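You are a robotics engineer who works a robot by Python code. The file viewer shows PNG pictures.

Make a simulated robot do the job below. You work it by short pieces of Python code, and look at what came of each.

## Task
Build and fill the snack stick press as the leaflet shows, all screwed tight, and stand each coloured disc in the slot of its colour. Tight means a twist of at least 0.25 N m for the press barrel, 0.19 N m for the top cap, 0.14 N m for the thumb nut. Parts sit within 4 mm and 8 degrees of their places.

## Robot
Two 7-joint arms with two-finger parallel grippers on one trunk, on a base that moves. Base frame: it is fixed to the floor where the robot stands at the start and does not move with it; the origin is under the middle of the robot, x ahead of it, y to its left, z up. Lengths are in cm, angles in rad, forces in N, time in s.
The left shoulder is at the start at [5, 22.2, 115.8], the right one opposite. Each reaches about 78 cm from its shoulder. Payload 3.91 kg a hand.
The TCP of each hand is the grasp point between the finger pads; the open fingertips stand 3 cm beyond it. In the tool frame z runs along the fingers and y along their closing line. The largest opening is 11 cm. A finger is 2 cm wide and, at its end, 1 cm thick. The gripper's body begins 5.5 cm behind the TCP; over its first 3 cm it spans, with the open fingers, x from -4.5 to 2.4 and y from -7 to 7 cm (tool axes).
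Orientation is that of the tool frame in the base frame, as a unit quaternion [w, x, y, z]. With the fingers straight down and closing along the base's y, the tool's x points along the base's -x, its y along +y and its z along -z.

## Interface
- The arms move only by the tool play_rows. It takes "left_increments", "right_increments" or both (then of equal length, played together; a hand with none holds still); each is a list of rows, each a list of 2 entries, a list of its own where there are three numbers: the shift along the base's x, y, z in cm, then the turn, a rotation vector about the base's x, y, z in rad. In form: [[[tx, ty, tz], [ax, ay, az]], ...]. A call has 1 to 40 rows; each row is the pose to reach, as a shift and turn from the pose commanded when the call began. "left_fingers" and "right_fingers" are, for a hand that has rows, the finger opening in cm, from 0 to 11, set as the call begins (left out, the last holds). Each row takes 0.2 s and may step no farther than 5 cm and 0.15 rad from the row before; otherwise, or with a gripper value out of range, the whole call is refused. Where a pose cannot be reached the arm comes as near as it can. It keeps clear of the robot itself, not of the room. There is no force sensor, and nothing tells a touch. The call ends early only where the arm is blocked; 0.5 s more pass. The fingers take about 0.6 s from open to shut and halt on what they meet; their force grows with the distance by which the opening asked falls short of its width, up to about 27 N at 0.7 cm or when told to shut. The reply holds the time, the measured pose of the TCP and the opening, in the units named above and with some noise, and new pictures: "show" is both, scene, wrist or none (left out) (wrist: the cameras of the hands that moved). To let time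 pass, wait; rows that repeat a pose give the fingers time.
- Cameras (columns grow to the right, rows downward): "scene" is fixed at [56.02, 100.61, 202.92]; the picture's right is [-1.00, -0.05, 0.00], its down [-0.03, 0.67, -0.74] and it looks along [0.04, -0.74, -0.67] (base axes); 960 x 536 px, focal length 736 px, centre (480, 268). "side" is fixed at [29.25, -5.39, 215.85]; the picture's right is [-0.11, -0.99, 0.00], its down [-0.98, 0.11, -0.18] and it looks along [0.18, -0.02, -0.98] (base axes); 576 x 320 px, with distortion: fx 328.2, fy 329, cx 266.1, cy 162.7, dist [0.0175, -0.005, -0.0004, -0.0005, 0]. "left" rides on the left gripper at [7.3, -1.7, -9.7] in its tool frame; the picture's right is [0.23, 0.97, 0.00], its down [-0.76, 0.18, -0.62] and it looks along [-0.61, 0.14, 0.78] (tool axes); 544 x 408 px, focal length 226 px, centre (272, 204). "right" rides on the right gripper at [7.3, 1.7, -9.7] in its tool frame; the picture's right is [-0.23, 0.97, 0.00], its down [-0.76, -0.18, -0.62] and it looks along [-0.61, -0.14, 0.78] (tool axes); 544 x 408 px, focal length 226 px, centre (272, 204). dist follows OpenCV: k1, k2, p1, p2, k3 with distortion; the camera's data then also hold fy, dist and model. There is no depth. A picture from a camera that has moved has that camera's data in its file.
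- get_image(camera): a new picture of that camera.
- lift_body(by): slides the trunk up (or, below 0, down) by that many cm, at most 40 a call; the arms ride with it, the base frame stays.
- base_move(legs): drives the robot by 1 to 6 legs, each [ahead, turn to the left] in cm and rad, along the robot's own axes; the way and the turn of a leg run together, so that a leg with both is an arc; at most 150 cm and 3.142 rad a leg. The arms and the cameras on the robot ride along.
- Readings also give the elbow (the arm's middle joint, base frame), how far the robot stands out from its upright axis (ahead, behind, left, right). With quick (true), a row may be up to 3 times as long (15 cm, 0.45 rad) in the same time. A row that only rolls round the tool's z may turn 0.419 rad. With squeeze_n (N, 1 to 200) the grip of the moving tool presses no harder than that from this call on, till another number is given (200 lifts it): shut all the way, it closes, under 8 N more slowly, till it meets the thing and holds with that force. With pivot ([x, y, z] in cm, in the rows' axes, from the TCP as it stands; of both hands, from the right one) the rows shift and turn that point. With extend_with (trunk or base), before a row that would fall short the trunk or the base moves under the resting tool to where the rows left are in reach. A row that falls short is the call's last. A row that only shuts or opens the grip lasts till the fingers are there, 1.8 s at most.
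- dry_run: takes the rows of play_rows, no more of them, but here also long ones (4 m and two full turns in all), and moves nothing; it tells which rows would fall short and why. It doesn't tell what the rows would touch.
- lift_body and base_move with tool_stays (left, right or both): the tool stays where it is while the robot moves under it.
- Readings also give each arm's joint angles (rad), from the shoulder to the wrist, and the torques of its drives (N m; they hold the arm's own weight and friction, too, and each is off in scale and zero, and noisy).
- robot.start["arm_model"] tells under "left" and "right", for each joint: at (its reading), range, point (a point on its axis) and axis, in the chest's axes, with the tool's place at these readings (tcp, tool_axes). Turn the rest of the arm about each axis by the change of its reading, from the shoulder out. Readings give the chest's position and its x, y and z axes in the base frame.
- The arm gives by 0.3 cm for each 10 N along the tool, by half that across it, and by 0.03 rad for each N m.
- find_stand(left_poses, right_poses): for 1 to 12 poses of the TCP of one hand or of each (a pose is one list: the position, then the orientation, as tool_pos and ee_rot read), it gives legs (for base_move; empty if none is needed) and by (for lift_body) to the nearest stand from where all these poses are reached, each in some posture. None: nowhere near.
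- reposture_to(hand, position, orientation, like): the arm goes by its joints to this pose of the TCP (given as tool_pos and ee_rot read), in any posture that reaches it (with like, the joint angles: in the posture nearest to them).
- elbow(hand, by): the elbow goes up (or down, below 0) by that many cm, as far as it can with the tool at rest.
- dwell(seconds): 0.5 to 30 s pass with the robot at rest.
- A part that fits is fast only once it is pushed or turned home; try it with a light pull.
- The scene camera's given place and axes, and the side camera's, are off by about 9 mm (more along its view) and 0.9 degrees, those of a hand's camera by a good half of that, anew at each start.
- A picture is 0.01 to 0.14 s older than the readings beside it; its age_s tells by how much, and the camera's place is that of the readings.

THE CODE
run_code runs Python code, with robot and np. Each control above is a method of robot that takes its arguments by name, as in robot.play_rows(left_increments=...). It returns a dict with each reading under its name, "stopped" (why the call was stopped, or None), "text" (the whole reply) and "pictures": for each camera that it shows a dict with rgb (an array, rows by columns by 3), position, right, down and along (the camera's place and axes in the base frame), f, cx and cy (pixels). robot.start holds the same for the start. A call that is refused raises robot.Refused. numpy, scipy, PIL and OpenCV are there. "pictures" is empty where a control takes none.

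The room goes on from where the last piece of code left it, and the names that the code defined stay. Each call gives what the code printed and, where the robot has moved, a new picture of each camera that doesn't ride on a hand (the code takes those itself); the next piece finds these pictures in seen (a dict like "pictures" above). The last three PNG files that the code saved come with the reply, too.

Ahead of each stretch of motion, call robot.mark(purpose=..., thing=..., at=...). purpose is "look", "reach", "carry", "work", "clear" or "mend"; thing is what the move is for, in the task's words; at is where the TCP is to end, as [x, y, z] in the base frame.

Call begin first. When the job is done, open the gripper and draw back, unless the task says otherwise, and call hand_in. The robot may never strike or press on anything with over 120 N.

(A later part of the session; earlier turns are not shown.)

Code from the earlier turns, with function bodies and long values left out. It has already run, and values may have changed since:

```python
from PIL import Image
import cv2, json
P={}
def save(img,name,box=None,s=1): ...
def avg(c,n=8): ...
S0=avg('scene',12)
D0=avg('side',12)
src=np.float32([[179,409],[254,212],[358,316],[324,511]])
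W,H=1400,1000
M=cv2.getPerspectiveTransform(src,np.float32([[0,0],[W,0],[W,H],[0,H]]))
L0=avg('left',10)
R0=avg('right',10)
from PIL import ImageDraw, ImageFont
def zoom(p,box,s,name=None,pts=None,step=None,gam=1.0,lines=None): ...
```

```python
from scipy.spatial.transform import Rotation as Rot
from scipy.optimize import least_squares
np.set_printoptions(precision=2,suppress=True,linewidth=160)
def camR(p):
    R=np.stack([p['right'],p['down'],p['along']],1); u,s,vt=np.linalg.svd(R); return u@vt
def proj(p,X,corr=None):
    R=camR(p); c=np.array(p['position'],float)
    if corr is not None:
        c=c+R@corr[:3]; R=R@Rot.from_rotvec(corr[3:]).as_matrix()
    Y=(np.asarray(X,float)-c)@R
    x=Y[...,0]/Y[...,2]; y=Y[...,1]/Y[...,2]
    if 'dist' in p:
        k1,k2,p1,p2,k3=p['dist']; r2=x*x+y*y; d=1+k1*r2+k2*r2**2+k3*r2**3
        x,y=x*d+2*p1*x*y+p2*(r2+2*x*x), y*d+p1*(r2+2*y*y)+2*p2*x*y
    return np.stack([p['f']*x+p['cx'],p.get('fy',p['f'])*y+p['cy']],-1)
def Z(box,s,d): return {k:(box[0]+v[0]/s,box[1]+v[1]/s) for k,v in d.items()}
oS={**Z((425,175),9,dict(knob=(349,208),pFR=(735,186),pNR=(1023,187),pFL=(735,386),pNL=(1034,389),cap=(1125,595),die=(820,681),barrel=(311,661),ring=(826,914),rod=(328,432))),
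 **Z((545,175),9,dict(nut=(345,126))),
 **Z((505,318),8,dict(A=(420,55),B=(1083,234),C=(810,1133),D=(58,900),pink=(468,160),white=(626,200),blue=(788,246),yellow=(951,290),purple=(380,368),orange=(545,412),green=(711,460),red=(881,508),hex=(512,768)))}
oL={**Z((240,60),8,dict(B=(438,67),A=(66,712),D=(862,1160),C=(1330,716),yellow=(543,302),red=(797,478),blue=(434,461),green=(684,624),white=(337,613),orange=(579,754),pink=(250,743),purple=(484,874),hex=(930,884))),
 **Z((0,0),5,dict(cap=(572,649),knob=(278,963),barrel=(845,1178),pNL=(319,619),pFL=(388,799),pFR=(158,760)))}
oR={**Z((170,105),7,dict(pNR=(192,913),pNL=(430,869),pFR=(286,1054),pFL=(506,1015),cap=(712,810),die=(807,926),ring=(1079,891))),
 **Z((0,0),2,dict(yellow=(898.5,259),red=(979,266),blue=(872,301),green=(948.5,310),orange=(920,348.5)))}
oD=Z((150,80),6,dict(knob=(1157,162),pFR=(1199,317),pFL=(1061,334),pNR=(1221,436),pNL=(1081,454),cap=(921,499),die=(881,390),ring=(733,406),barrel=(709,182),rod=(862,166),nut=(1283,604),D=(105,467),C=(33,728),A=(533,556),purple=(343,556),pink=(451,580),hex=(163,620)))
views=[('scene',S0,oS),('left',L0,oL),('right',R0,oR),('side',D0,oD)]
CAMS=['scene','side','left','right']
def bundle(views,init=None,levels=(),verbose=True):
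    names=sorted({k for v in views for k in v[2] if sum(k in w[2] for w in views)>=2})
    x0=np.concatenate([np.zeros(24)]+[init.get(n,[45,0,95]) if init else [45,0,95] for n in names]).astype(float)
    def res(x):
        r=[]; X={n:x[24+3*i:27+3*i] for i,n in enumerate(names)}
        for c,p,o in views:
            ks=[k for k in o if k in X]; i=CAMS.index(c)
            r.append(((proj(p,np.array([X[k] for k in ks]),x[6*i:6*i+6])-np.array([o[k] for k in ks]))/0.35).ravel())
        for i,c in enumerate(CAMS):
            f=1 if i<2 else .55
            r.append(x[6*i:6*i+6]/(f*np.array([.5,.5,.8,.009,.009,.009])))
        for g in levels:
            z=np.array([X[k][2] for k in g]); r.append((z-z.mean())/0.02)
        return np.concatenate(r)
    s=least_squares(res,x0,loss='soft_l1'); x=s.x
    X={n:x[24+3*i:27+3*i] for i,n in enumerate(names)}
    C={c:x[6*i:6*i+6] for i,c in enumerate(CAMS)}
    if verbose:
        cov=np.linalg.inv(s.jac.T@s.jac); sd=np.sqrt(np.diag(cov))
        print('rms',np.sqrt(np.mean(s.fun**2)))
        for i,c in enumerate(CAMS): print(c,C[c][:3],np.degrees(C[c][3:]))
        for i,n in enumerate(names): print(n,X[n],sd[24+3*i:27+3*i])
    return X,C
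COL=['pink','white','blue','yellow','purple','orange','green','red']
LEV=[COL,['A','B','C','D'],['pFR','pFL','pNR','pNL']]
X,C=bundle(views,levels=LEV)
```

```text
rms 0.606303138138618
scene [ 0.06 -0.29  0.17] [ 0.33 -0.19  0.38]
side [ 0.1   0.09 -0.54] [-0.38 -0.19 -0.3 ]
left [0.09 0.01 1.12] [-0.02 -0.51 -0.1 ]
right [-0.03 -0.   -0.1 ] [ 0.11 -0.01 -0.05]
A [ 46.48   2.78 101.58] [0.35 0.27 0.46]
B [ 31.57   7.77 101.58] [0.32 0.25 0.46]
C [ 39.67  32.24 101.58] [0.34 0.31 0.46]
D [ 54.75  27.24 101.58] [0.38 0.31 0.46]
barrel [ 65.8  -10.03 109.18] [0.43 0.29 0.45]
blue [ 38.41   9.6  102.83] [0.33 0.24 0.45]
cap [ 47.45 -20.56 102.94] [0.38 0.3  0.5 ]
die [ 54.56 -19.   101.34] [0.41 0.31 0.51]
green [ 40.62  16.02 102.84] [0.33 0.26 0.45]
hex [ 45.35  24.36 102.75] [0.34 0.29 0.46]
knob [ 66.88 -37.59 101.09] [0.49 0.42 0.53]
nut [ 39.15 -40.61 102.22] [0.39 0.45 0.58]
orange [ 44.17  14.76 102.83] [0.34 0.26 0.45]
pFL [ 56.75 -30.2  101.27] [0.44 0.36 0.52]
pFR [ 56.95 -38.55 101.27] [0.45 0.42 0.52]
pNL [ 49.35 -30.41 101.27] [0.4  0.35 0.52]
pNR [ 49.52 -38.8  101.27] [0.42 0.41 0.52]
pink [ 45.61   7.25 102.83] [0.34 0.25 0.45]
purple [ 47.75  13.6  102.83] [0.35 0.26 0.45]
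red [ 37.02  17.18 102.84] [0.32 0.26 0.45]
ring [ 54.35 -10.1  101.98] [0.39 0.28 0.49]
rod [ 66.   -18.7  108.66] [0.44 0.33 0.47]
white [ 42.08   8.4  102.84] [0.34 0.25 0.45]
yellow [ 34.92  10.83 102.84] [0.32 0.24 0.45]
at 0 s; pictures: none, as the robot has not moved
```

```python
def ray(p,uv,corr=None):
    R=camR(p); c=np.array(p['position'],float)
    if corr is not None:
        c=c+R@corr[:3]; R=R@Rot.from_rotvec(corr[3:]).as_matrix()
    uv=np.asarray(uv,float)
    x=(uv[...,0]-p['cx'])/p['f']; y=(uv[...,1]-p['cy'])/p.get('fy',p['f'])
    if 'dist' in p:
        k1,k2,p1,p2,k3=p['dist']; xd,yd=x,y
        for _ in range(6):
            r2=x*x+y*y; d=1+k1*r2+k2*r2**2
            x,y=(xd-2*p1*x*y-p2*(r2+2*x*x))/d,(yd-p1*(r2+2*y*y)-2*p2*x*y)/d
    return c,np.stack([x,y,np.ones_like(x)],-1)@R.T
def onz(p,uv,z,corr=None,ax=2):
    c,d=ray(p,uv,corr); return c+d*((z-c[ax])/d[...,ax])[...,None]
print('wall foot',onz(S0,[[880,428],[950,430],[700,420]],0,C['scene']))
print('wall foot r',onz(R0,[[186,0],[212,75]],0,C['right']))
print('table far right',onz(S0,[[248,181],[430,181],[625,182]],100,C['scene']))
print('table front',onz(S0,[[650,330],[697,530]],100,C['scene']))
print('tray',onz(S0,[[442,184],[622,185],[644,301],[430,299]],101,C['scene']))
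print('cloth',onz(S0,[[447,469],[646,484]],100,C['scene']))
print('leaflet',onz(S0,[[358,316],[324,511]],100,C['scene']))
zoom(S0,(600,0,960,536),2.4,'a.png',gam=.7)
zoom(D0,(0,0,576,320),2.5,'b.png',gam=.7)
dn=[0,0,1,0]
print(robot.find_stand(right_poses=[[66.9,-37.6,103]+dn,[65.8,-10,115]+dn,[45.35,24.36,125]+dn,[45.35,24.36,103]+dn,[39,-40.6,103]+dn,[35,10,105]+dn])['text'])
r=robot.dry_run(right_increments=[[[30,5,-20],[0,0,0]],[[21,39,-20],[0,0,0]]]); print(r)
```

```text
wall foot [[-68.1  -51.93   0.  ]
 [-90.79 -52.07   0.  ]
 [ -9.27 -52.73   0.  ]]
wall foot r [[ -1.27 -49.19   0.  ]
 [ 29.39 -49.32   0.  ]]
table far right [[119.76 -44.05 100.  ]
 [ 75.6  -45.66 100.  ]
 [ 28.62 -46.96 100.  ]]
table front [[ 28.72   1.89 100.  ]
 [ 26.83  42.89 100.  ]]
tray [[ 72.43 -43.12 101.  ]
 [ 29.71 -44.27 101.  ]
 [ 29.18  -5.   101.  ]
 [ 71.48  -3.9  101.  ]]
cloth [[ 65.1   33.99 100.  ]
 [ 33.51  35.39 100.  ]]
leaflet [[ 85.27   0.38 100.  ]
 [ 83.38  42.17 100.  ]]
legs: [[0.0, 0.785], [10.61, 0.0], [0.0, -0.262]]
by: 0.0
{'stopped': None, 'text': 'right hand would fall short: row 2 (row 2: joint 2 at its end (1 is at the shoulder); short by 9.4 cm and 0.0 rad; no clear posture reaches the last pose from here; it does with the tool turned by [0.367, -0.367, 0.0] rad about the base axes; with extend_with the robot looks for a place from which the rows are in reach)', 'right hand would fall short': 'row 2 (row 2: joint 2 at its end (1 is at the shoulder); short by 9.4 cm and 0.0 rad; no clear posture reaches the last pose from here; it does with the tool turned by [0.367, -0.367, 0.0] rad about the base axes; with extend_with the robot looks for a place from which the rows are in reach)', 'pictures': {}}
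at 0 s; pictures: scene, side, a.png, b.png
```

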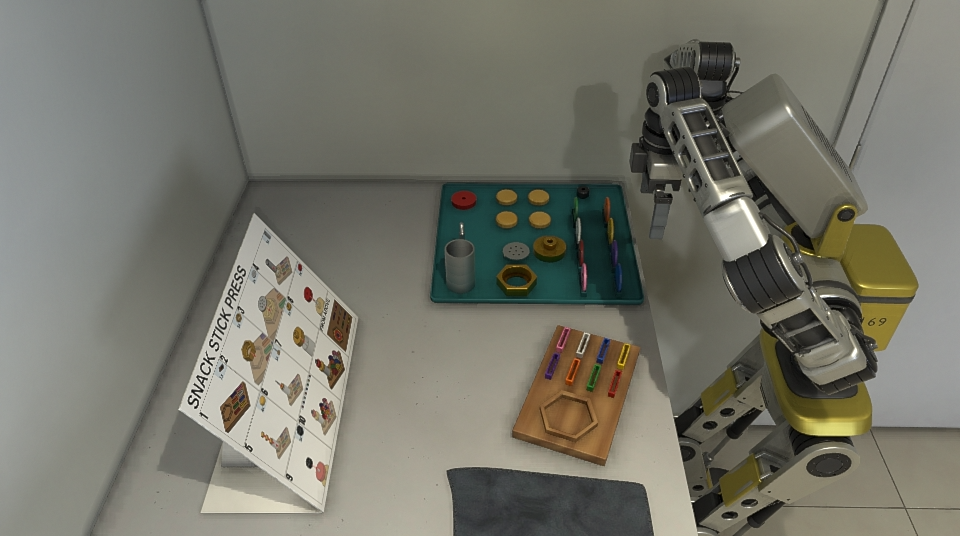

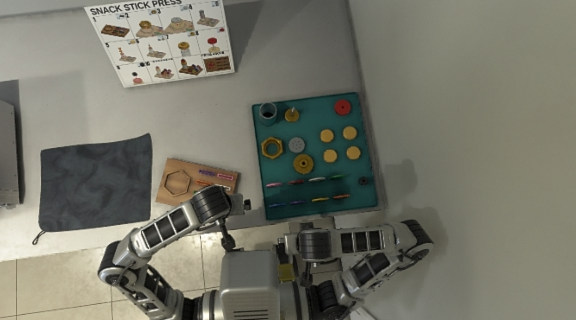

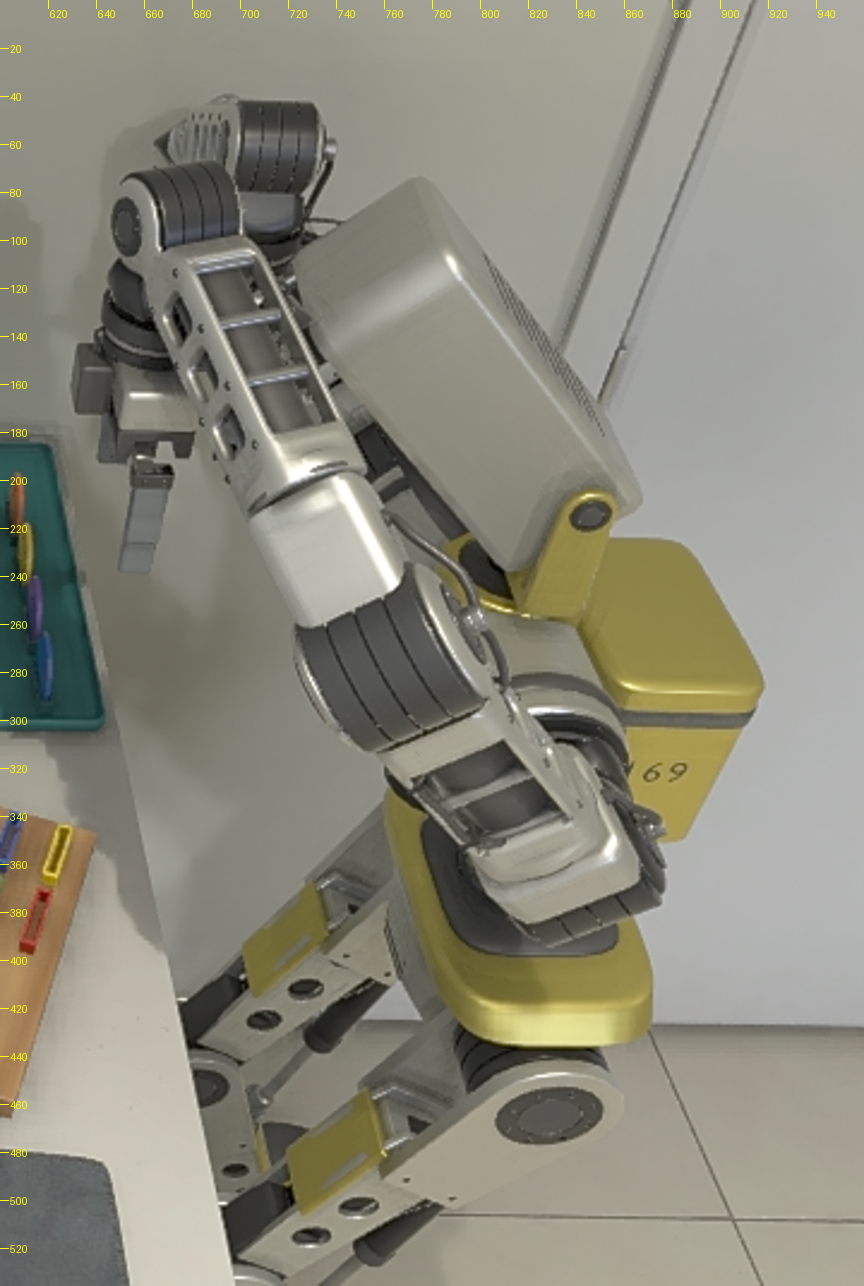

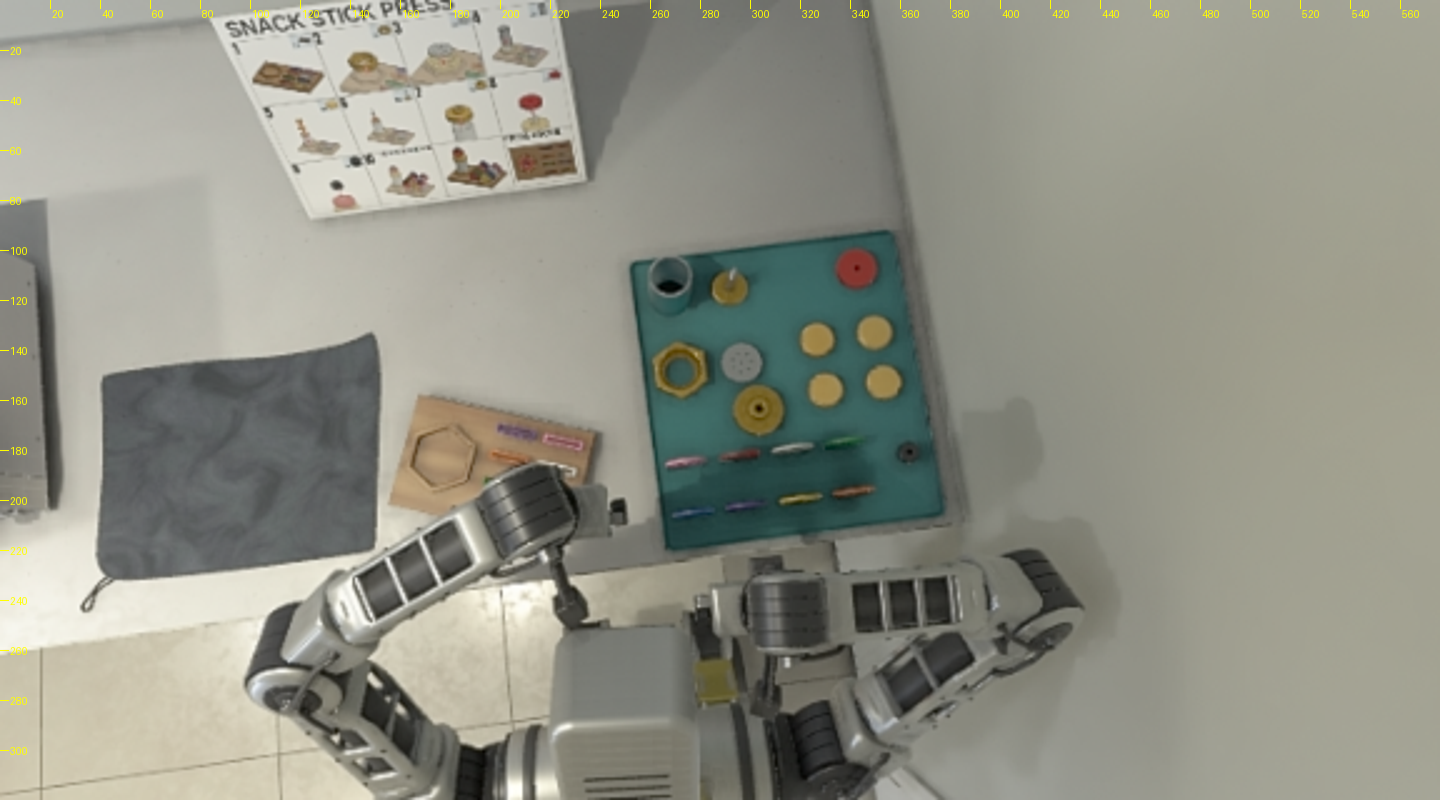

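```python
AM=robot.start['arm_model']
def fk(h,q):
    m=AM[h]; R=np.eye(3); t=np.zeros(3); pts=[]; axs=[]
    for i in range(7):
        p=np.array(m['point'][i]); a=np.array(m['axis'][i]); a=a/np.linalg.norm(a)
        pts.append(R@p+t); axs.append(R@a)
        Ri=Rot.from_rotvec(a*(q[i]-m['at'][i])).as_matrix()
        t=t+R@(p-Ri@p); R=R@Ri
    return R@np.array(m['tcp'])+t, R@np.array(m['tool_axes']).T, np.array(pts), np.array(axs)
def Rz(a): return Rot.from_rotvec([0,0,a]).as_matrix()
DOWN=np.diag([-1.,1,-1])
def Rdown(yaw): return Rz(yaw)@DOWN
for h in ['left','right']:
    p,R,pts,ax=fk(h,np.zeros(7)); print(h,p,'\n',R,'\n',pts,'\n',ax)
def swivel_family(h,pos,Rt,stand,n=36):
    # analytic-ish: numeric IK with elbow target on the circle
    bx,by,bh,cz=stand; Rb=Rz(bh); c=np.array([bx,by,cz])
    p=Rb.T@(np.array(pos,float)-c); R=Rb.T@Rt
    sh=np.array(AM[h]['point'][1]); w=p-19*R[:,2]; d=np.linalg.norm(w-sh); u=(w-sh)/d
    a,b=29.83,28.87
    if d>58.4: return []
    l=(a*a-b*b+d*d)/(2*d); r=np.sqrt(max(a*a-l*l,1))
    up=np.array([0,0,1.])-u*u[2]; up/=np.linalg.norm(up); out=np.cross(u,up)*(1 if h=='right' else -1)
    rg=np.array(AM[h]['range']); res=[]; q=np.array(AM[h]['at'])
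    for sw in np.radians(np.arange(-30,91,15)):
        e=sh+l*u+r*(np.cos(sw)*out+np.sin(sw)*up)
        for it in range(60):
            pp,RR,pts,ax=fk(h,q)
            tang=-np.sin(sw)*out+np.cos(sw)*up
            err=np.r_[p-pp,20*Rot.from_matrix(R@RR.T).as_rotvec(),tang@(e-pts[3])]
            if np.abs(err).max()<.02: break
            J=np.vstack([np.cross(ax,pp-pts).T,20*ax.T,[tang@np.cross(ax[i],pts[3]-pts[i]) if i<3 else 0 for i in range(7)]])
            dq=np.linalg.solve(J.T@J+1*np.eye(7),J.T@err); q=q+dq*min(1,.4/np.abs(dq).max())
        q=(q+np.pi)%(2*np.pi)-np.pi
        mg=np.minimum(q-rg[:,0],rg[:,1]-q)
        res.append((round(np.degrees(sw)),q.copy(),Rb@pts[3]+c,mg[:6].min(),int(mg[:6].argmin())+1,np.abs(err).max()))
    return res
T=dict(knob=[66.9,-37.6,103.2],barrel=[65.8,-10,107],barrelUp=[65.8,-10,118],nut=[39.15,-40.6,103.3],pNR=[49.5,-38.8,103.2],hexlo=[45.35,24.36,105],hexhi=[45.35,24.36,122],blue=[35,-9,106],orange=[35,-31,106],slotY=[34.9,10.8,107],slotR=[37,17.2,107])
for stand in [(11,12,0.0,124),(11,15,0.15,124),(11,12,0,116)]:
    print('stand',stand)
    for k,v in T.items():
        f=[x for x in swivel_family('right',v,Rdown(0),stand) if x[5]<.1]
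        print(' ',k,[(x[0],round(x[2][1]),round(x[3],2)) if x[3]>0 else 'j%d'%x[4] for x in f])
```

```text
left [  5.01  22.24 -77.57] 
 [[-1.  0.  0.]
 [ 0.  1.  0.]
 [-0.  0. -1.]] 
 [[  5.    15.78   0.  ]
 [  5.    22.22   0.  ]
 [  5.    22.22  -8.93]
 [  7.    22.21 -29.76]
 [  5.    22.22 -38.98]
 [  5.    22.22 -58.57]
 [  5.    22.23 -64.07]] 
 [[ 0. -1.  0.]
 [ 1.  0. -0.]
 [ 0. -0.  1.]
 [-0. -1. -0.]
 [ 0. -0.  1.]
 [-0. -1. -0.]
 [-0. -0.  1.]]
right [  5.01 -22.22 -77.57] 
 [[-1. -0.  0.]
 [-0.  1.  0.]
 [-0.  0. -1.]] 
 [[  5.   -15.78   0.  ]
 [  5.   -22.22   0.  ]
 [  5.   -22.22  -8.93]
 [  7.   -22.23 -29.77]
 [  5.   -22.22 -38.98]
 [  5.01 -22.22 -58.57]
 [  5.01 -22.22 -64.07]] 
 [[ 0. -1.  0.]
 [-1.  0.  0.]
 [ 0. -0. -1.]
 [ 0. -1. -0.]
 [ 0. -0. -1.]
 [ 0. -1. -0.]
 [ 0.  0. -1.]]
stand (11, 12, 0.0, 124)
  knob [(-30, -28, np.float64(0.34)), (-15, -28, np.float64(0.4)), (0, -29, np.float64(0.45)), (15, -28, np.float64(0.45)), (30, -28, np.float64(0.41)), (45, -27, np.float64(0.11)), 'j3', 'j3', 'j3']
  barrel [(-30, -24, np.float64(0.1)), (-15, -25, np.float64(0.25)), (0, -26, np.float64(0.4)), (15, -25, np.float64(0.56)), (30, -24, np.float64(0.38)), (45, -21, np.float64(0.11)), 'j3', 'j3', 'j3']
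  barrelUp ['j6', (-15, -24, np.float64(0.08)), (0, -24, np.float64(0.22)), (15, -24, np.float64(0.36)), (30, -22, np.float64(0.4)), (45, -20, np.float64(0.13)), 'j3', 'j3', 'j3']
  nut [(-30, -37, np.float64(0.05)), (-15, -39, np.float64(0.25)), (0, -39, np.float64(0.46)), (15, -39, np.float64(0.65)), (30, -38, np.float64(0.58)), (45, -36, np.float64(0.43)), (60, -33, np.float64(0.27)), (75, -30, np.float64(0.12)), 'j2']
  pNR [(-30, -37, np.float64(0.1)), (-15, -39, np.float64(0.28)), (0, -40, np.float64(0.46)), 'j3', 'j3', 'j3', 'j3', 'j3', 'j3']
  hexlo [(-30, -3, np.float64(0.08)), (-15, -4, np.float64(0.25)), (0, -5, np.float64(0.28)), (15, -4, np.float64(0.26)), (30, -3, np.float64(0.22)), (45, -1, np.float64(0.15)), (60, 2, np.float64(0.05)), 'j2', 'j2']
  hexhi ['j6', 'j6', (0, -3, np.float64(0.16)), (15, -4, np.float64(0.26)), (30, -4, np.float64(0.26)), (45, -3, np.float64(0.23)), (60, -2, np.float64(0.17)), (75, 0, np.float64(0.09)), 'j2']
  blue ['j4', 'j4', 'j4', 'j4', 'j4', 'j3', 'j3', 'j3', 'j3']
  orange ['j6', (-15, -38, np.float64(0.16)), 'j1', 'j1', 'j1', 'j1', 'j1', 'j1', (90, -21, np.float64(0.12))]
  slotY ['j6', (-15, -15, np.float64(0.17)), (0, -16, np.float64(0.24)), (15, -16, np.float64(0.24)), (30, -15, np.float64(0.24)), (45, -12, np.float64(0.24)), (60, -9, np.float64(0.24)), (75, -5, np.float64(0.24)), (90, 0, np.float64(0.1))]
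  slotR ['j6', (-15, -9, np.float64(0.18)), (0, -10, np.float64(0.41)), (15, -10, np.float64(0.46)), (30, -9, np.float64(0.42)), (45, -7, np.float64(0.35)), (60, -4, np.float64(0.25)), (75, -1, np.float64(0.13)), 'j2']
stand (11, 15, 0.15, 124)
  knob [(-30, -27, np.float64(0.31)), (-15, -28, np.float64(0.39)), (0, -28, np.float64(0.47)), (15, -28, np.float64(0.54)), (30, -27, np.float64(0.31)), 'j3', 'j3', 'j3', 'j3']
  barrel [(-30, -24, np.float64(0.06)), (-15, -25, np.float64(0.23)), (0, -26, np.float64(0.4)), (15, -25, np.float64(0.56)), (30, -23, np.float64(0.2)), 'j3', 'j3', 'j3', 'j3']
  barrelUp ['j6', (-15, -24, np.float64(0.06)), (0, -25, np.float64(0.23)), (15, -24, np.float64(0.38)), (30, -22, np.float64(0.18)), 'j3', 'j3', 'j3', 'j3']
  nut [(-30, -33, np.float64(0.06)), (-15, -34, np.float64(0.26)), (0, -35, np.float64(0.46)), (15, -35, np.float64(0.49)), (30, -34, np.float64(0.45)), (45, -32, np.float64(0.38)), (60, -30, np.float64(0.29)), (75, -28, np.float64(0.2)), (90, -25, np.float64(0.1))]
  pNR [(-30, -34, np.float64(0.06)), (-15, -35, np.float64(0.23)), (0, -36, np.float64(0.46)), (15, -36, np.float64(0.65)), (30, -35, np.float64(0.66)), (45, -33, np.float64(0.52)), (60, -30, np.float64(0.37)), (75, -27, np.float64(0.23)), (90, -24, np.float64(0.09))]
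  hexlo [(-30, -2, np.float64(0.03)), (-15, -4, np.float64(0.23)), (0, -4, np.float64(0.44)), (15, -4, np.float64(0.53)), (30, -2, np.float64(0.48)), (45, 0, np.float64(0.38)), (60, 3, np.float64(0.27)), (75, 6, np.float64(0.12)), 'j2']
  hexhi ['j6', 'j6', (0, -3, np.float64(0.17)), (15, -4, np.float64(0.34)), (30, -4, np.float64(0.51)), (45, -4, np.float64(0.48)), (60, -2, np.float64(0.4)), (75, 1, np.float64(0.25)), (90, 4, np.float64(0.1))]
  blue ['j4', 'j4', 'j4', 'j4', 'j4', 'j4', 'j4', 'j2', 'j2']
  orange ['j6', (-15, -33, np.float64(0.18)), (0, -33, np.float64(0.28)), (15, -32, np.float64(0.28)), (30, -31, np.float64(0.23)), (45, -29, np.float64(0.14)), (60, -26, np.float64(0.04)), 'j2', 'j2']
  slotY ['j6', (-15, -14, np.float64(0.05)), (0, -15, np.float64(0.05)), (15, -15, np.float64(0.05)), (30, -13, np.float64(0.05)), (45, -11, np.float64(0.05)), (60, -7, np.float64(0.05)), (75, -3, np.float64(0.05)), (90, 1, np.float64(0.05))]
  slotR ['j6', (-15, -8, np.float64(0.17)), (0, -9, np.float64(0.29)), (15, -9, np.float64(0.29)), (30, -8, np.float64(0.29)), (45, -6, np.float64(0.29)), (60, -3, np.float64(0.29)), (75, 1, np.float64(0.24)), (90, 5, np.float64(0.11))]
stand (11, 12, 0, 116)
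  knob [(-30, -27, np.float64(0.23)), (-15, -28, np.float64(0.28)), (0, -28, np.float64(0.33)), (15, -28, np.float64(0.38)), (30, -27, np.float64(0.34)), (45, -27, np.float64(0.06)), 'j3', 'j3', 'j3']
  barrel ['j6', (-15, -24, np.float64(0.12)), (0, -25, np.float64(0.27)), (15, -24, np.float64(0.42)), (30, -23, np.float64(0.39)), (45, -21, np.float64(0.12)), 'j3', 'j3', 'j3']
  barrelUp ['j6', 'j6', (0, -22, np.float64(0.08)), (15, -21, np.float64(0.2)), (30, -20, np.float64(0.3)), (45, -18, np.float64(0.16)), 'j3', 'j3', 'j3']
  nut ['j6', (-15, -40, np.float64(0.13)), (0, -39, np.float64(0.34)), (15, -38, np.float64(0.55)), (30, -36, np.float64(0.44)), (45, -33, np.float64(0.28)), (60, -30, np.float64(0.12)), 'j2', 'j2']
  pNR ['j6', (-15, -39, np.float64(0.15)), (0, -39, np.float64(0.28)), 'j3', 'j3', 'j3', 'j3', 'j3', (90, -23, np.float64(0.01))]
  hexlo ['j6', (-15, -3, np.float64(0.13)), (0, -4, np.float64(0.27)), (15, -4, np.float64(0.27)), (30, -4, np.float64(0.25)), (45, -3, np.float64(0.2)), (60, 0, np.float64(0.13)), (75, 2, np.float64(0.03)), 'j2']
  hexhi ['j6', 'j6', (0, -2, np.float64(0.02)), (15, -3, np.float64(0.15)), (30, -3, np.float64(0.22)), (45, -2, np.float64(0.2)), (60, -1, np.float64(0.16)), (75, 0, np.float64(0.1)), (90, 2, np.float64(0.01))]
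  blue ['j6', 'j4', 'j4', 'j4', 'j4', 'j3', 'j1', 'j1', 'j1']
  orange ['j6', (-15, -39, np.float64(0.08)), (0, -38, np.float64(0.29)), (15, -36, np.float64(0.29)), (30, -33, np.float64(0.27)), (45, -29, np.float64(0.08)), 'j2', 'j2', 'j2']
  slotY ['j6', (-15, -14, np.float64(0.06)), (0, -16, np.float64(0.29)), (15, -17, np.float64(0.31)), (30, -17, np.float64(0.31)), (45, -15, np.float64(0.31)), (60, -13, np.float64(0.31)), (75, -9, np.float64(0.11)), 'j1']
  slotR ['j6', (-15, -8, np.float64(0.07)), (0, -10, np.float64(0.29)), (15, -11, np.float64(0.49)), (30, -11, np.float64(0.48)), (45, -10, np.float64(0.44)), (60, -7, np.float64(0.37)), (75, -5, np.float64(0.21)), (90, -1, np.float64(0.03))]
at 0 s; pictures: none, as the robot has not moved
```

```python
zoom(S0,(660,200,930,536),3.6,'a.png',gam=.7)
zoom(R0,(0,0,544,200),2.6,'b.png',gam=.7)
zoom(D0,(150,200,450,320),5,'c.png',gam=.7)
for y in (10,14,18):
    print(y,onz(S0,[[828,465],[800,432],[868,425],[700,505],[790,415]],y,C['scene'],ax=1))
print(onz(S0,[[763,335],[683,452]],-14,C['scene'],ax=1))
print('head',onz(S0,[[722,112],[775,75],[865,205]],-8,C['scene'],ax=1))
for b in [[[0,0,0],[0,0,0]]]:
    print(robot.find_stand(right_poses=[[72,-37.6,103]+dn])['text'])
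    print(robot.find_stand(right_poses=[[76,-22,103]+dn])['text'])
    print(robot.find_stand(right_poses=[[80,-22,103]+dn])['text'])
    print(robot.find_stand(right_poses=[[74,-22,103]+dn],left_poses=[[74,22,103]+dn])['text'])
    print(robot.find_stand(right_poses=[[78,-22,103]+dn],left_poses=[[78,22,103]+dn])['text'])
    print(robot.find_stand(right_poses=[[82,-22,103]+dn],left_poses=[[82,22,103]+dn])['text'])
```

```text
10 [[-11.59  10.    69.38]
 [ -2.76  10.    80.42]
 [-15.03  10.    83.43]
 [ 11.53  10.    51.97]
 [  0.64  10.    85.77]]
14 [[ -8.6   14.    75.3 ]
 [ -0.16  14.    85.85]
 [-11.89  14.    88.73]
 [ 13.5   14.    58.66]
 [  3.09  14.    90.96]]
18 [[-5.6  18.   81.22]
 [ 2.44 18.   91.28]
 [-8.74 18.   94.02]
 [15.47 18.   65.35]
 [ 5.54 18.   96.16]]
[[ -0.58 -14.    82.81]
 [  9.01 -14.    37.43]]
head [[ 21.87  -8.   141.51]
 [ 15.06  -8.   148.19]
 [ -7.11  -8.   123.38]]
legs: [[0.0, -0.785], [10.61, 0.0], [0.0, 1.833]]
by: 0.0
legs: [[0.0, -0.785], [10.61, 0.0], [0.0, 1.833]]
by: 0.0
legs: [[0.0, -0.785], [10.61, 0.0], [0.0, 1.833]]
by: 0.0
legs: [[15.0, 0.0]]
by: 0.0
legs: None
by: None
legs: None
by: None
at 0 s; pictures: scene, side, a.png, b.png, c.png
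```

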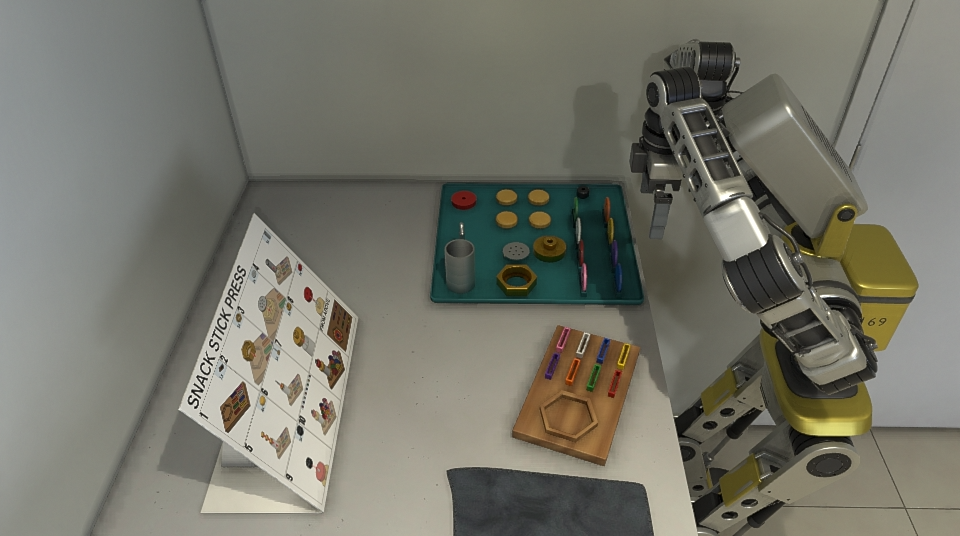

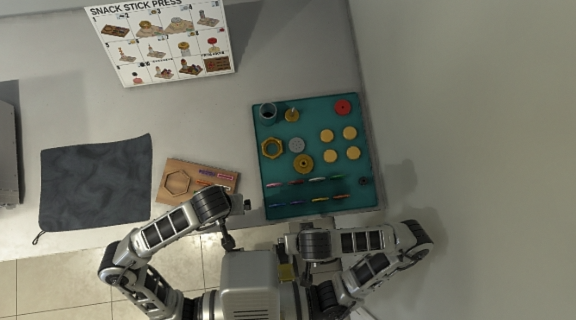

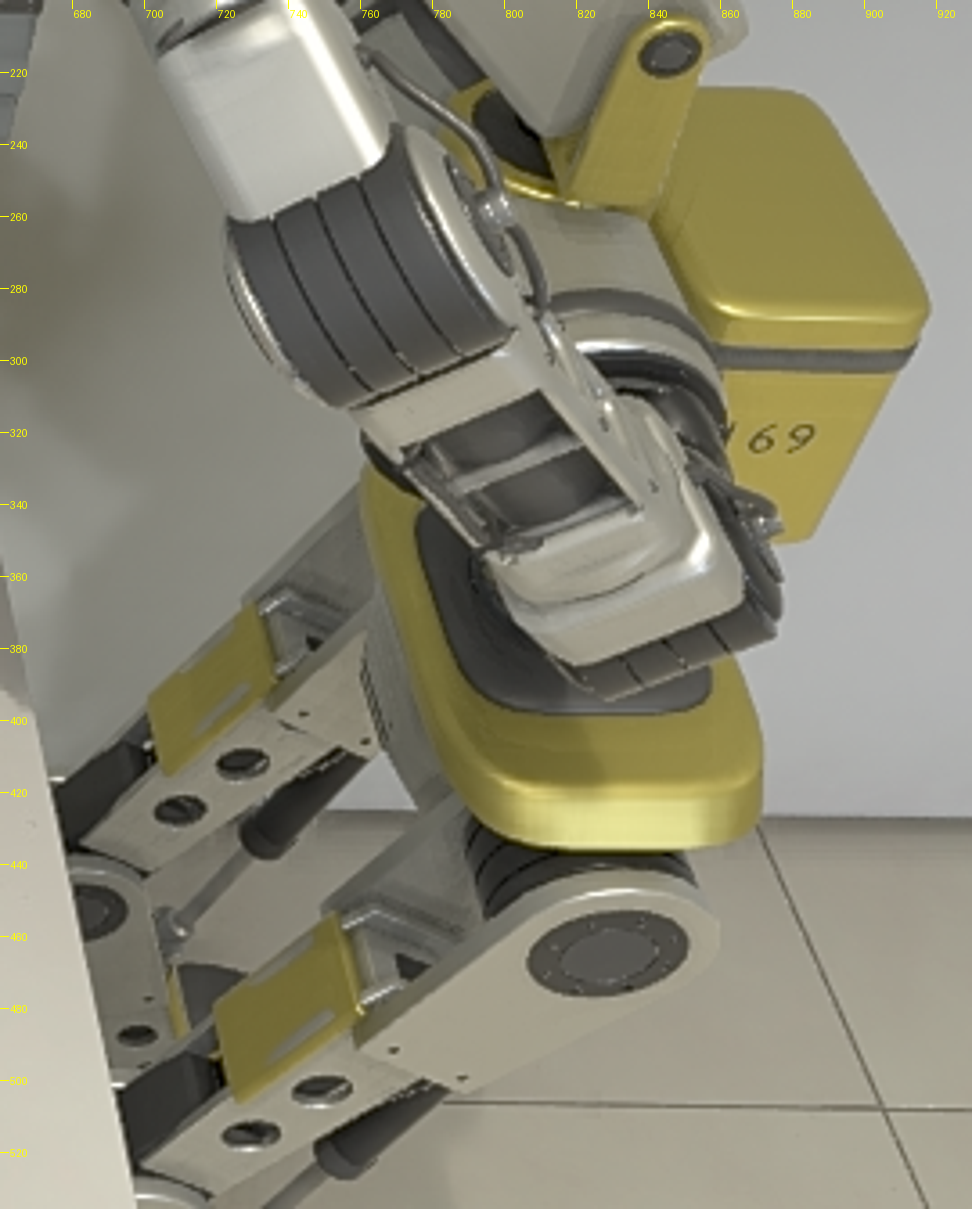

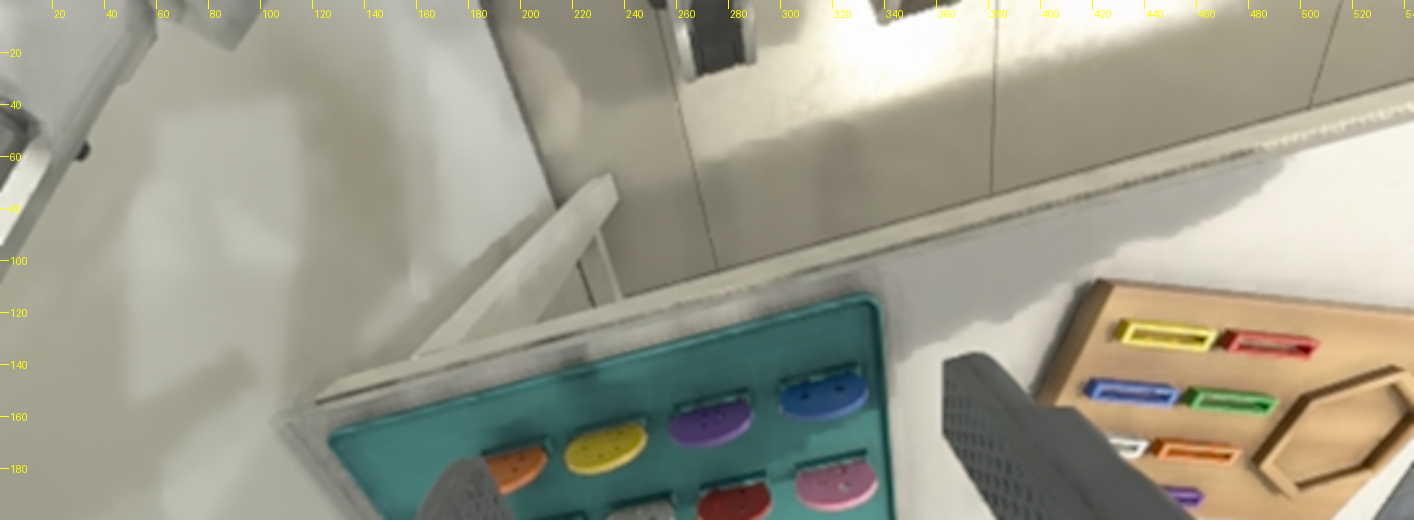

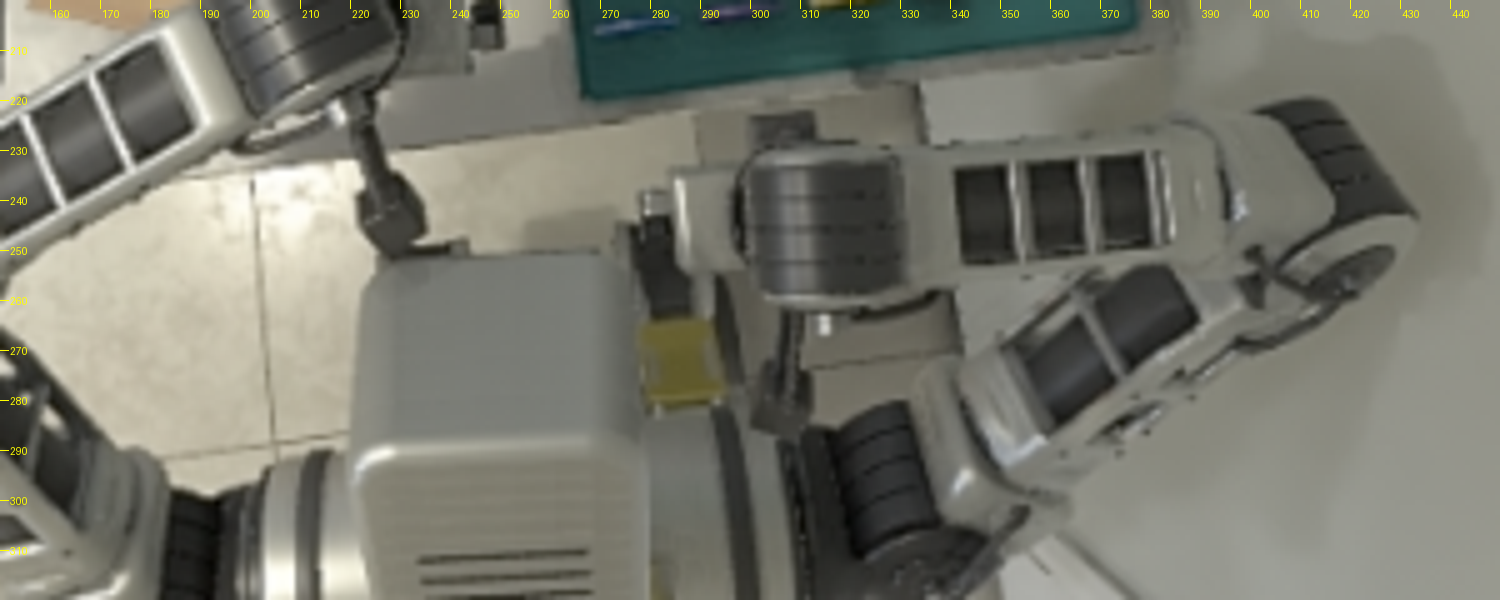

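```python
def quatR(q): return Rot.from_quat([q[1],q[2],q[3],q[0]]).as_matrix()
def Rquat(R):
    q=Rot.from_matrix(R).as_quat(); return [float(q[3]),float(q[0]),float(q[1]),float(q[2])]
r=robot.get_image(camera='right'); print(r.keys())
MNT={}
for h in ['left','right']:
    p=robot.start['pictures'].get(h) or P[h]
    Rt=quatR(robot.start[h+'_ee_rot']); t=np.array(robot.start[h+'_tool_pos'])
    print(h,Rt.T@(p['position']-t)); print(Rt.T@camR(p))
def toolcam(h):
    s=1 if h=='right' else -1
    c=np.array([7.3,1.7*s,-9.7]); 
    rt=np.array([-.2281*s,.9736,0]); al=np.array([-.6062,-.1417*s,.7826]); 
    return dict(position=c,right=rt,along=al,down=np.cross(al,rt),f=225.6,cx=272.,cy=204.)
ims=[]
for h,p in [('left',L0),('right',R0)]:
    ln=[]
    for sy in(-1,1):
        ln.append(proj(toolcam(h),np.array([[1,5.5*sy,-3],[1,5.5*sy,3],[-1,5.5*sy,3],[-1,5.5*sy,-3]])))
        ln.append(proj(toolcam(h),np.array([[1,5.5*sy,3],[1,6.5*sy,3],[1,6.5*sy,0]])))
    zoom(p,(20,110,520,310),3,h+'.png',gam=.55,lines=ln)
```

```text
dict_keys(['stopped', 'text', 'taken', 'pictures'])
left [ 7.22 -1.78 -9.68]
[[ 0.23 -0.76 -0.61]
 [ 0.97  0.18  0.14]
 [ 0.   -0.62  0.78]]
right [ 7.36  1.69 -9.62]
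[[-0.23 -0.76 -0.61]
 [ 0.97 -0.18 -0.14]
 [-0.   -0.62  0.78]]
at 0 s; pictures: left.png, right.png
```

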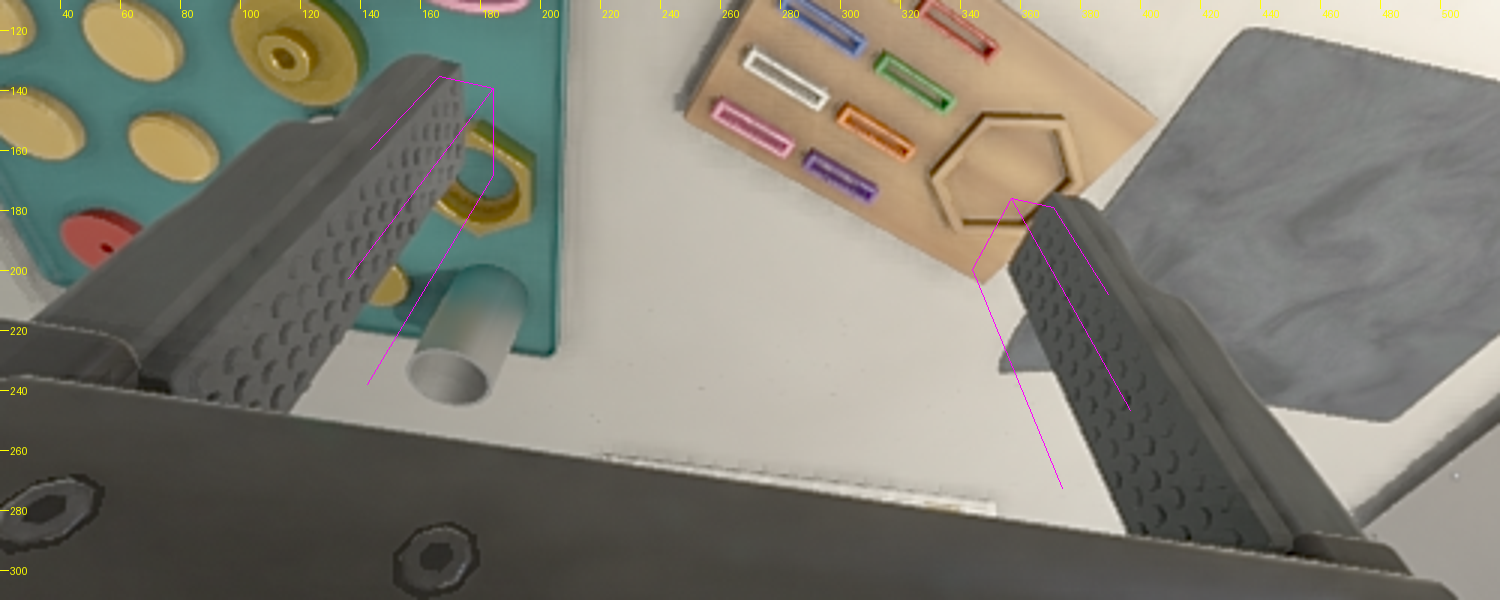

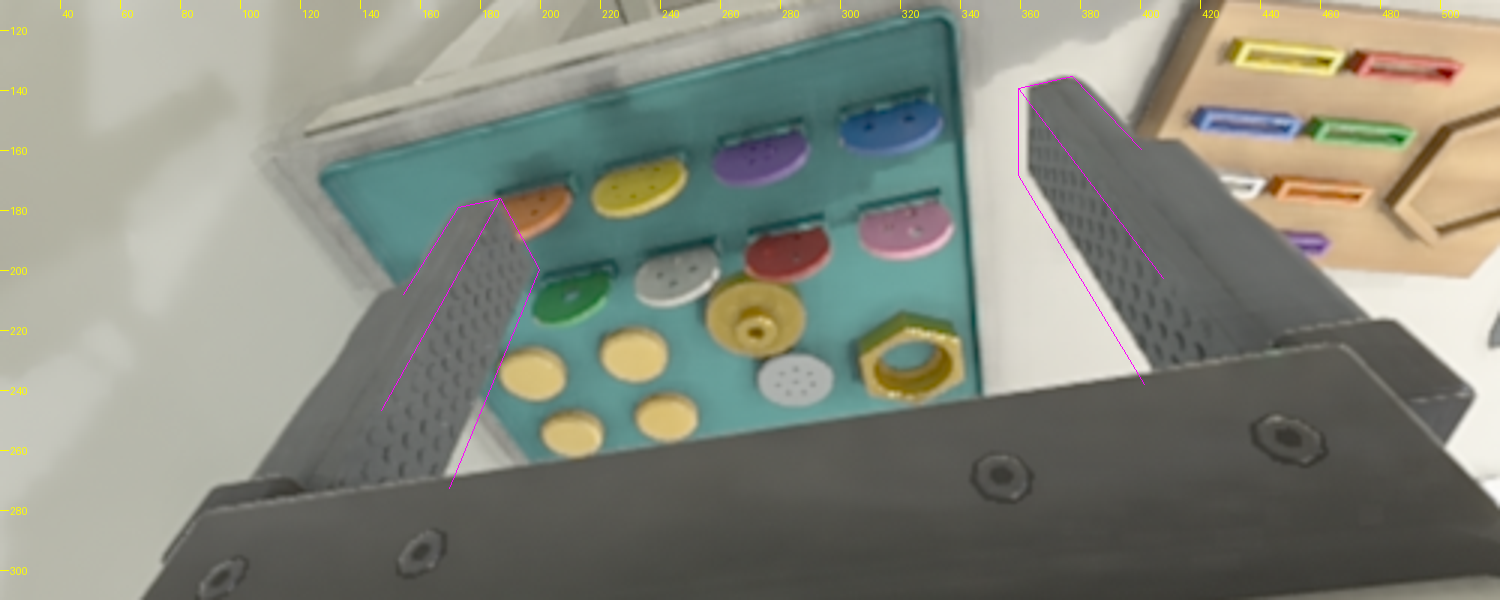

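```python
def avg(c,n=8):
    ps=[robot.get_image(camera=c)['pictures'][c] for i in range(n)]
    p=dict(ps[-1]); p['rgb']=np.mean([q['rgb'].astype(np.float32) for q in ps],0)
    for k in['position','right','down','along']: p[k]=np.mean([q[k] for q in ps],0)
    p['sd']=np.std([q['position'] for q in ps],0); p['sda']=np.std([q['along'] for q in ps],0); p['cam']=c
    return p
L0=avg('left',16); R0=avg('right',16); print(L0['sd'],L0['sda']*1000,L0['position'],R0['position'])
S0['cam']='scene'; D0['cam']='side'
def tile(ims,name,cols):
    w=max(i.width for i in ims); h=max(i.height for i in ims); rows=(len(ims)+cols-1)//cols
    o=Image.new('RGB',(w*cols,h*rows))
    for k,i in enumerate(ims): o.paste(i,((k%cols)*w,(k//cols)*h))
    o.save(name)
tile([zoom(L0,(140,120,190,180),10,gam=.6),zoom(L0,(345,165,395,225),10,gam=.6),zoom(R0,(160,165,210,225),10,gam=.6),zoom(R0,(350,125,400,185),10,gam=.6)],'a.png',2)
bx=[(15,260),(145,276),(397,306),(480,317)]; bx2=[(74,283),(141,274),(334,249),(430,236)]
tile([zoom(L0,(x,y,x+40,y+40),8,gam=.45) for x,y in bx]+[zoom(R0,(x,y,x+40,y+40),8,gam=.45) for x,y in bx2],'b.png',4)
```

```text
[0. 0. 0.] [0. 0. 0.] [ 26.52   3.21 142.79] [ 16.24 -13.21 137.62]
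at 0 s; pictures: a.png, b.png
```

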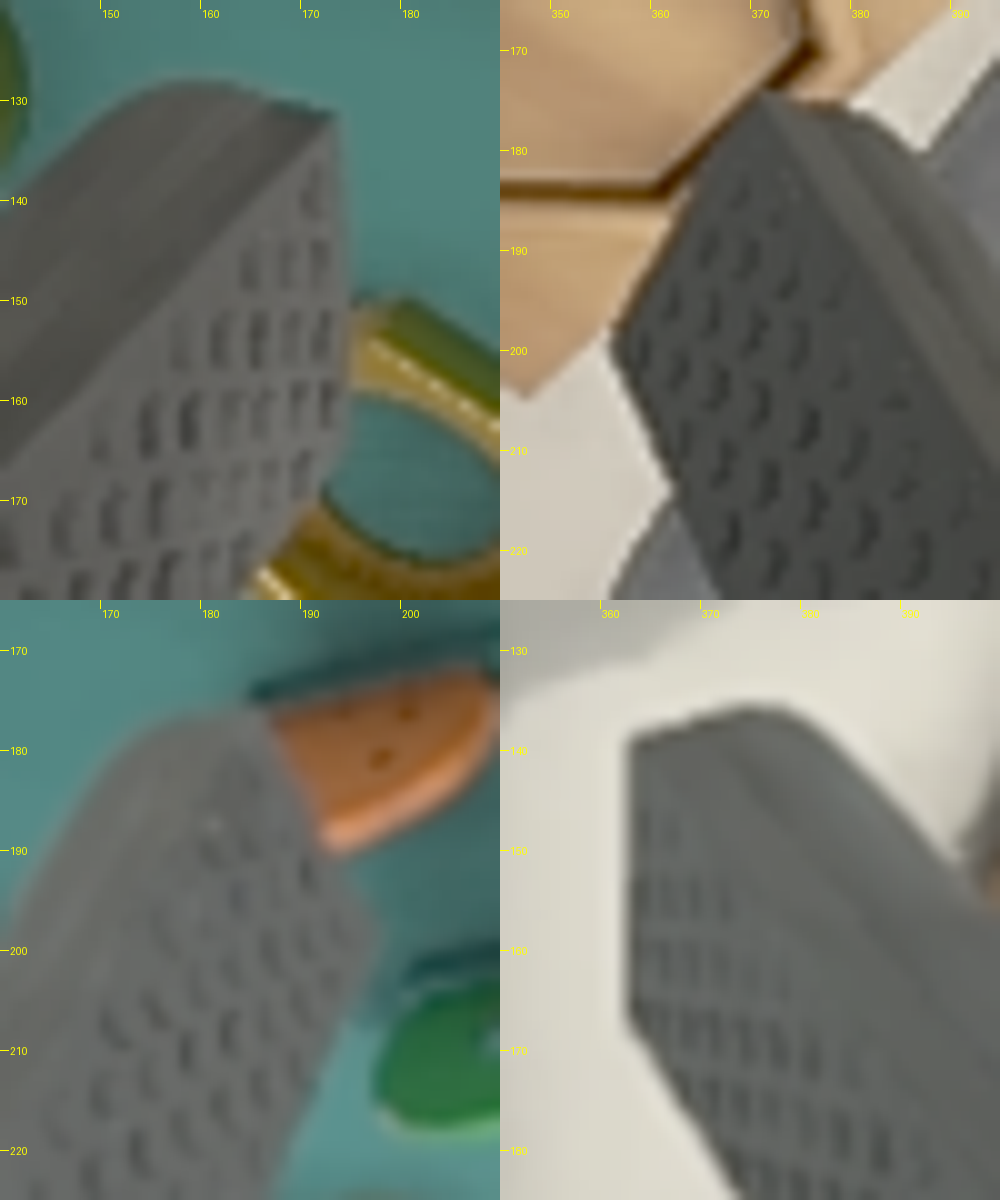

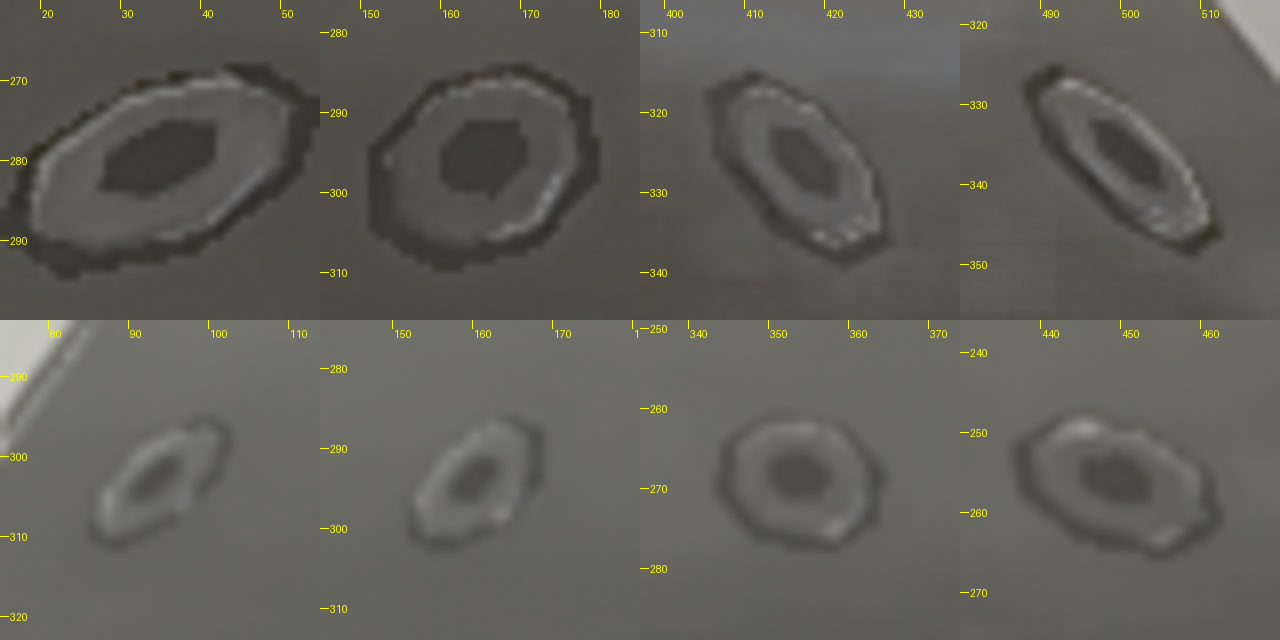

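```python
robot.mark(purpose='reach',thing='hex ring',at=[54.3,-10.1,104.3])
r=robot.lift_body(by=7); print(r['text'])
r=robot.base_move(legs=[[3,1.2],[6.5,0],[10.5,-1.08]]); print(r['text'])
LAST=r
L1=avg('left',8); R1=avg('right',8)
for h,p in [('left',L1),('right',R1)]:
    Rt=quatR(r[h+'_ee_rot']); t=np.array(r[h+'_tool_pos'])
    print(h,Rt.T@(p['position']-t))
save(L1['rgb'],'l.png',s=2); save(R1['rgb'],'r.png',s=2)
```

```text
time_s: 1.4
left_tool_pos: [33.8, 5.06, 140.01]
left_ee_rot: [-0.001, -0.001, 1.0, 0.0]
left_gripper_width: 11.01
left_joint angles: [2.456, 0.274, -1.546, 1.283, -0.766, 2.009, -1.93]
left_joint torques: [8.75, 0.78, 4.09, -2.56, 0.07, 0.1, -0.16]
left_elbow: [23.19, 28.06, 145.13]
right_tool_pos: [23.65, -14.85, 134.9]
right_ee_rot: [0.0, 0.0, 1.0, 0.0]
right_gripper_width: 11.01
right_joint angles: [2.368, 0.712, -1.286, 1.915, -0.637, 2.009, -1.62]
right_joint torques: [7.7, -2.12, 3.38, -3.83, 0.01, 0.06, -0.02]
right_elbow: [20.95, -39.85, 140.16]
trunk travel left (down, up): [-47.0, 1.2]
robot x, y, heading: [0.12, -0.18, -0.001]
stands out: [38.3, 29.3, 34.5, 46.8]
chest position: [0.04, -0.07, 122.81]
chest axes: [[1.0, 0.0, -0.0002], [0.0, 1.0, 0.0], [0.0002, 0.0, 1.0]]
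time_s: 8.2
left_tool_pos: [45.41, 22.83, 139.92]
left_ee_rot: [0.0, -0.062, 0.998, 0.0]
left_gripper_width: 11.01
left_joint angles: [2.456, 0.272, -1.545, 1.279, -0.768, 2.012, -1.93]
left_joint torques: [8.37, 1.63, 3.96, -1.95, 0.0, -0.05, -0.08]
left_elbow: [32.22, 44.91, 145.72]
right_tool_pos: [37.81, 1.87, 134.95]
right_ee_rot: [0.0, -0.062, 0.998, 0.0]
right_gripper_width: 11.01
right_joint angles: [2.368, 0.714, -1.285, 1.915, -0.635, 2.011, -1.62]
right_joint torques: [6.87, -2.29, 3.12, -3.44, -0.09, -0.01, 0.01]
right_elbow: [38.73, -23.4, 140.56]
trunk travel left (down, up): [-47.0, 1.2]
robot x, y, heading: [12.46, 13.81, 0.126]
stands out: [38.2, 29.3, 34.5, 46.8]
chest position: [12.56, 13.82, 122.83]
chest axes: [[0.9924, 0.1231, 0.0002], [-0.1231, 0.9924, -0.0002], [-0.0002, 0.0002, 1.0]]
left [ 7.24 -1.59 -9.89]
right [ 7.24  1.72 -9.65]
at 8 s; pictures: scene, side, l.png, r.png
```

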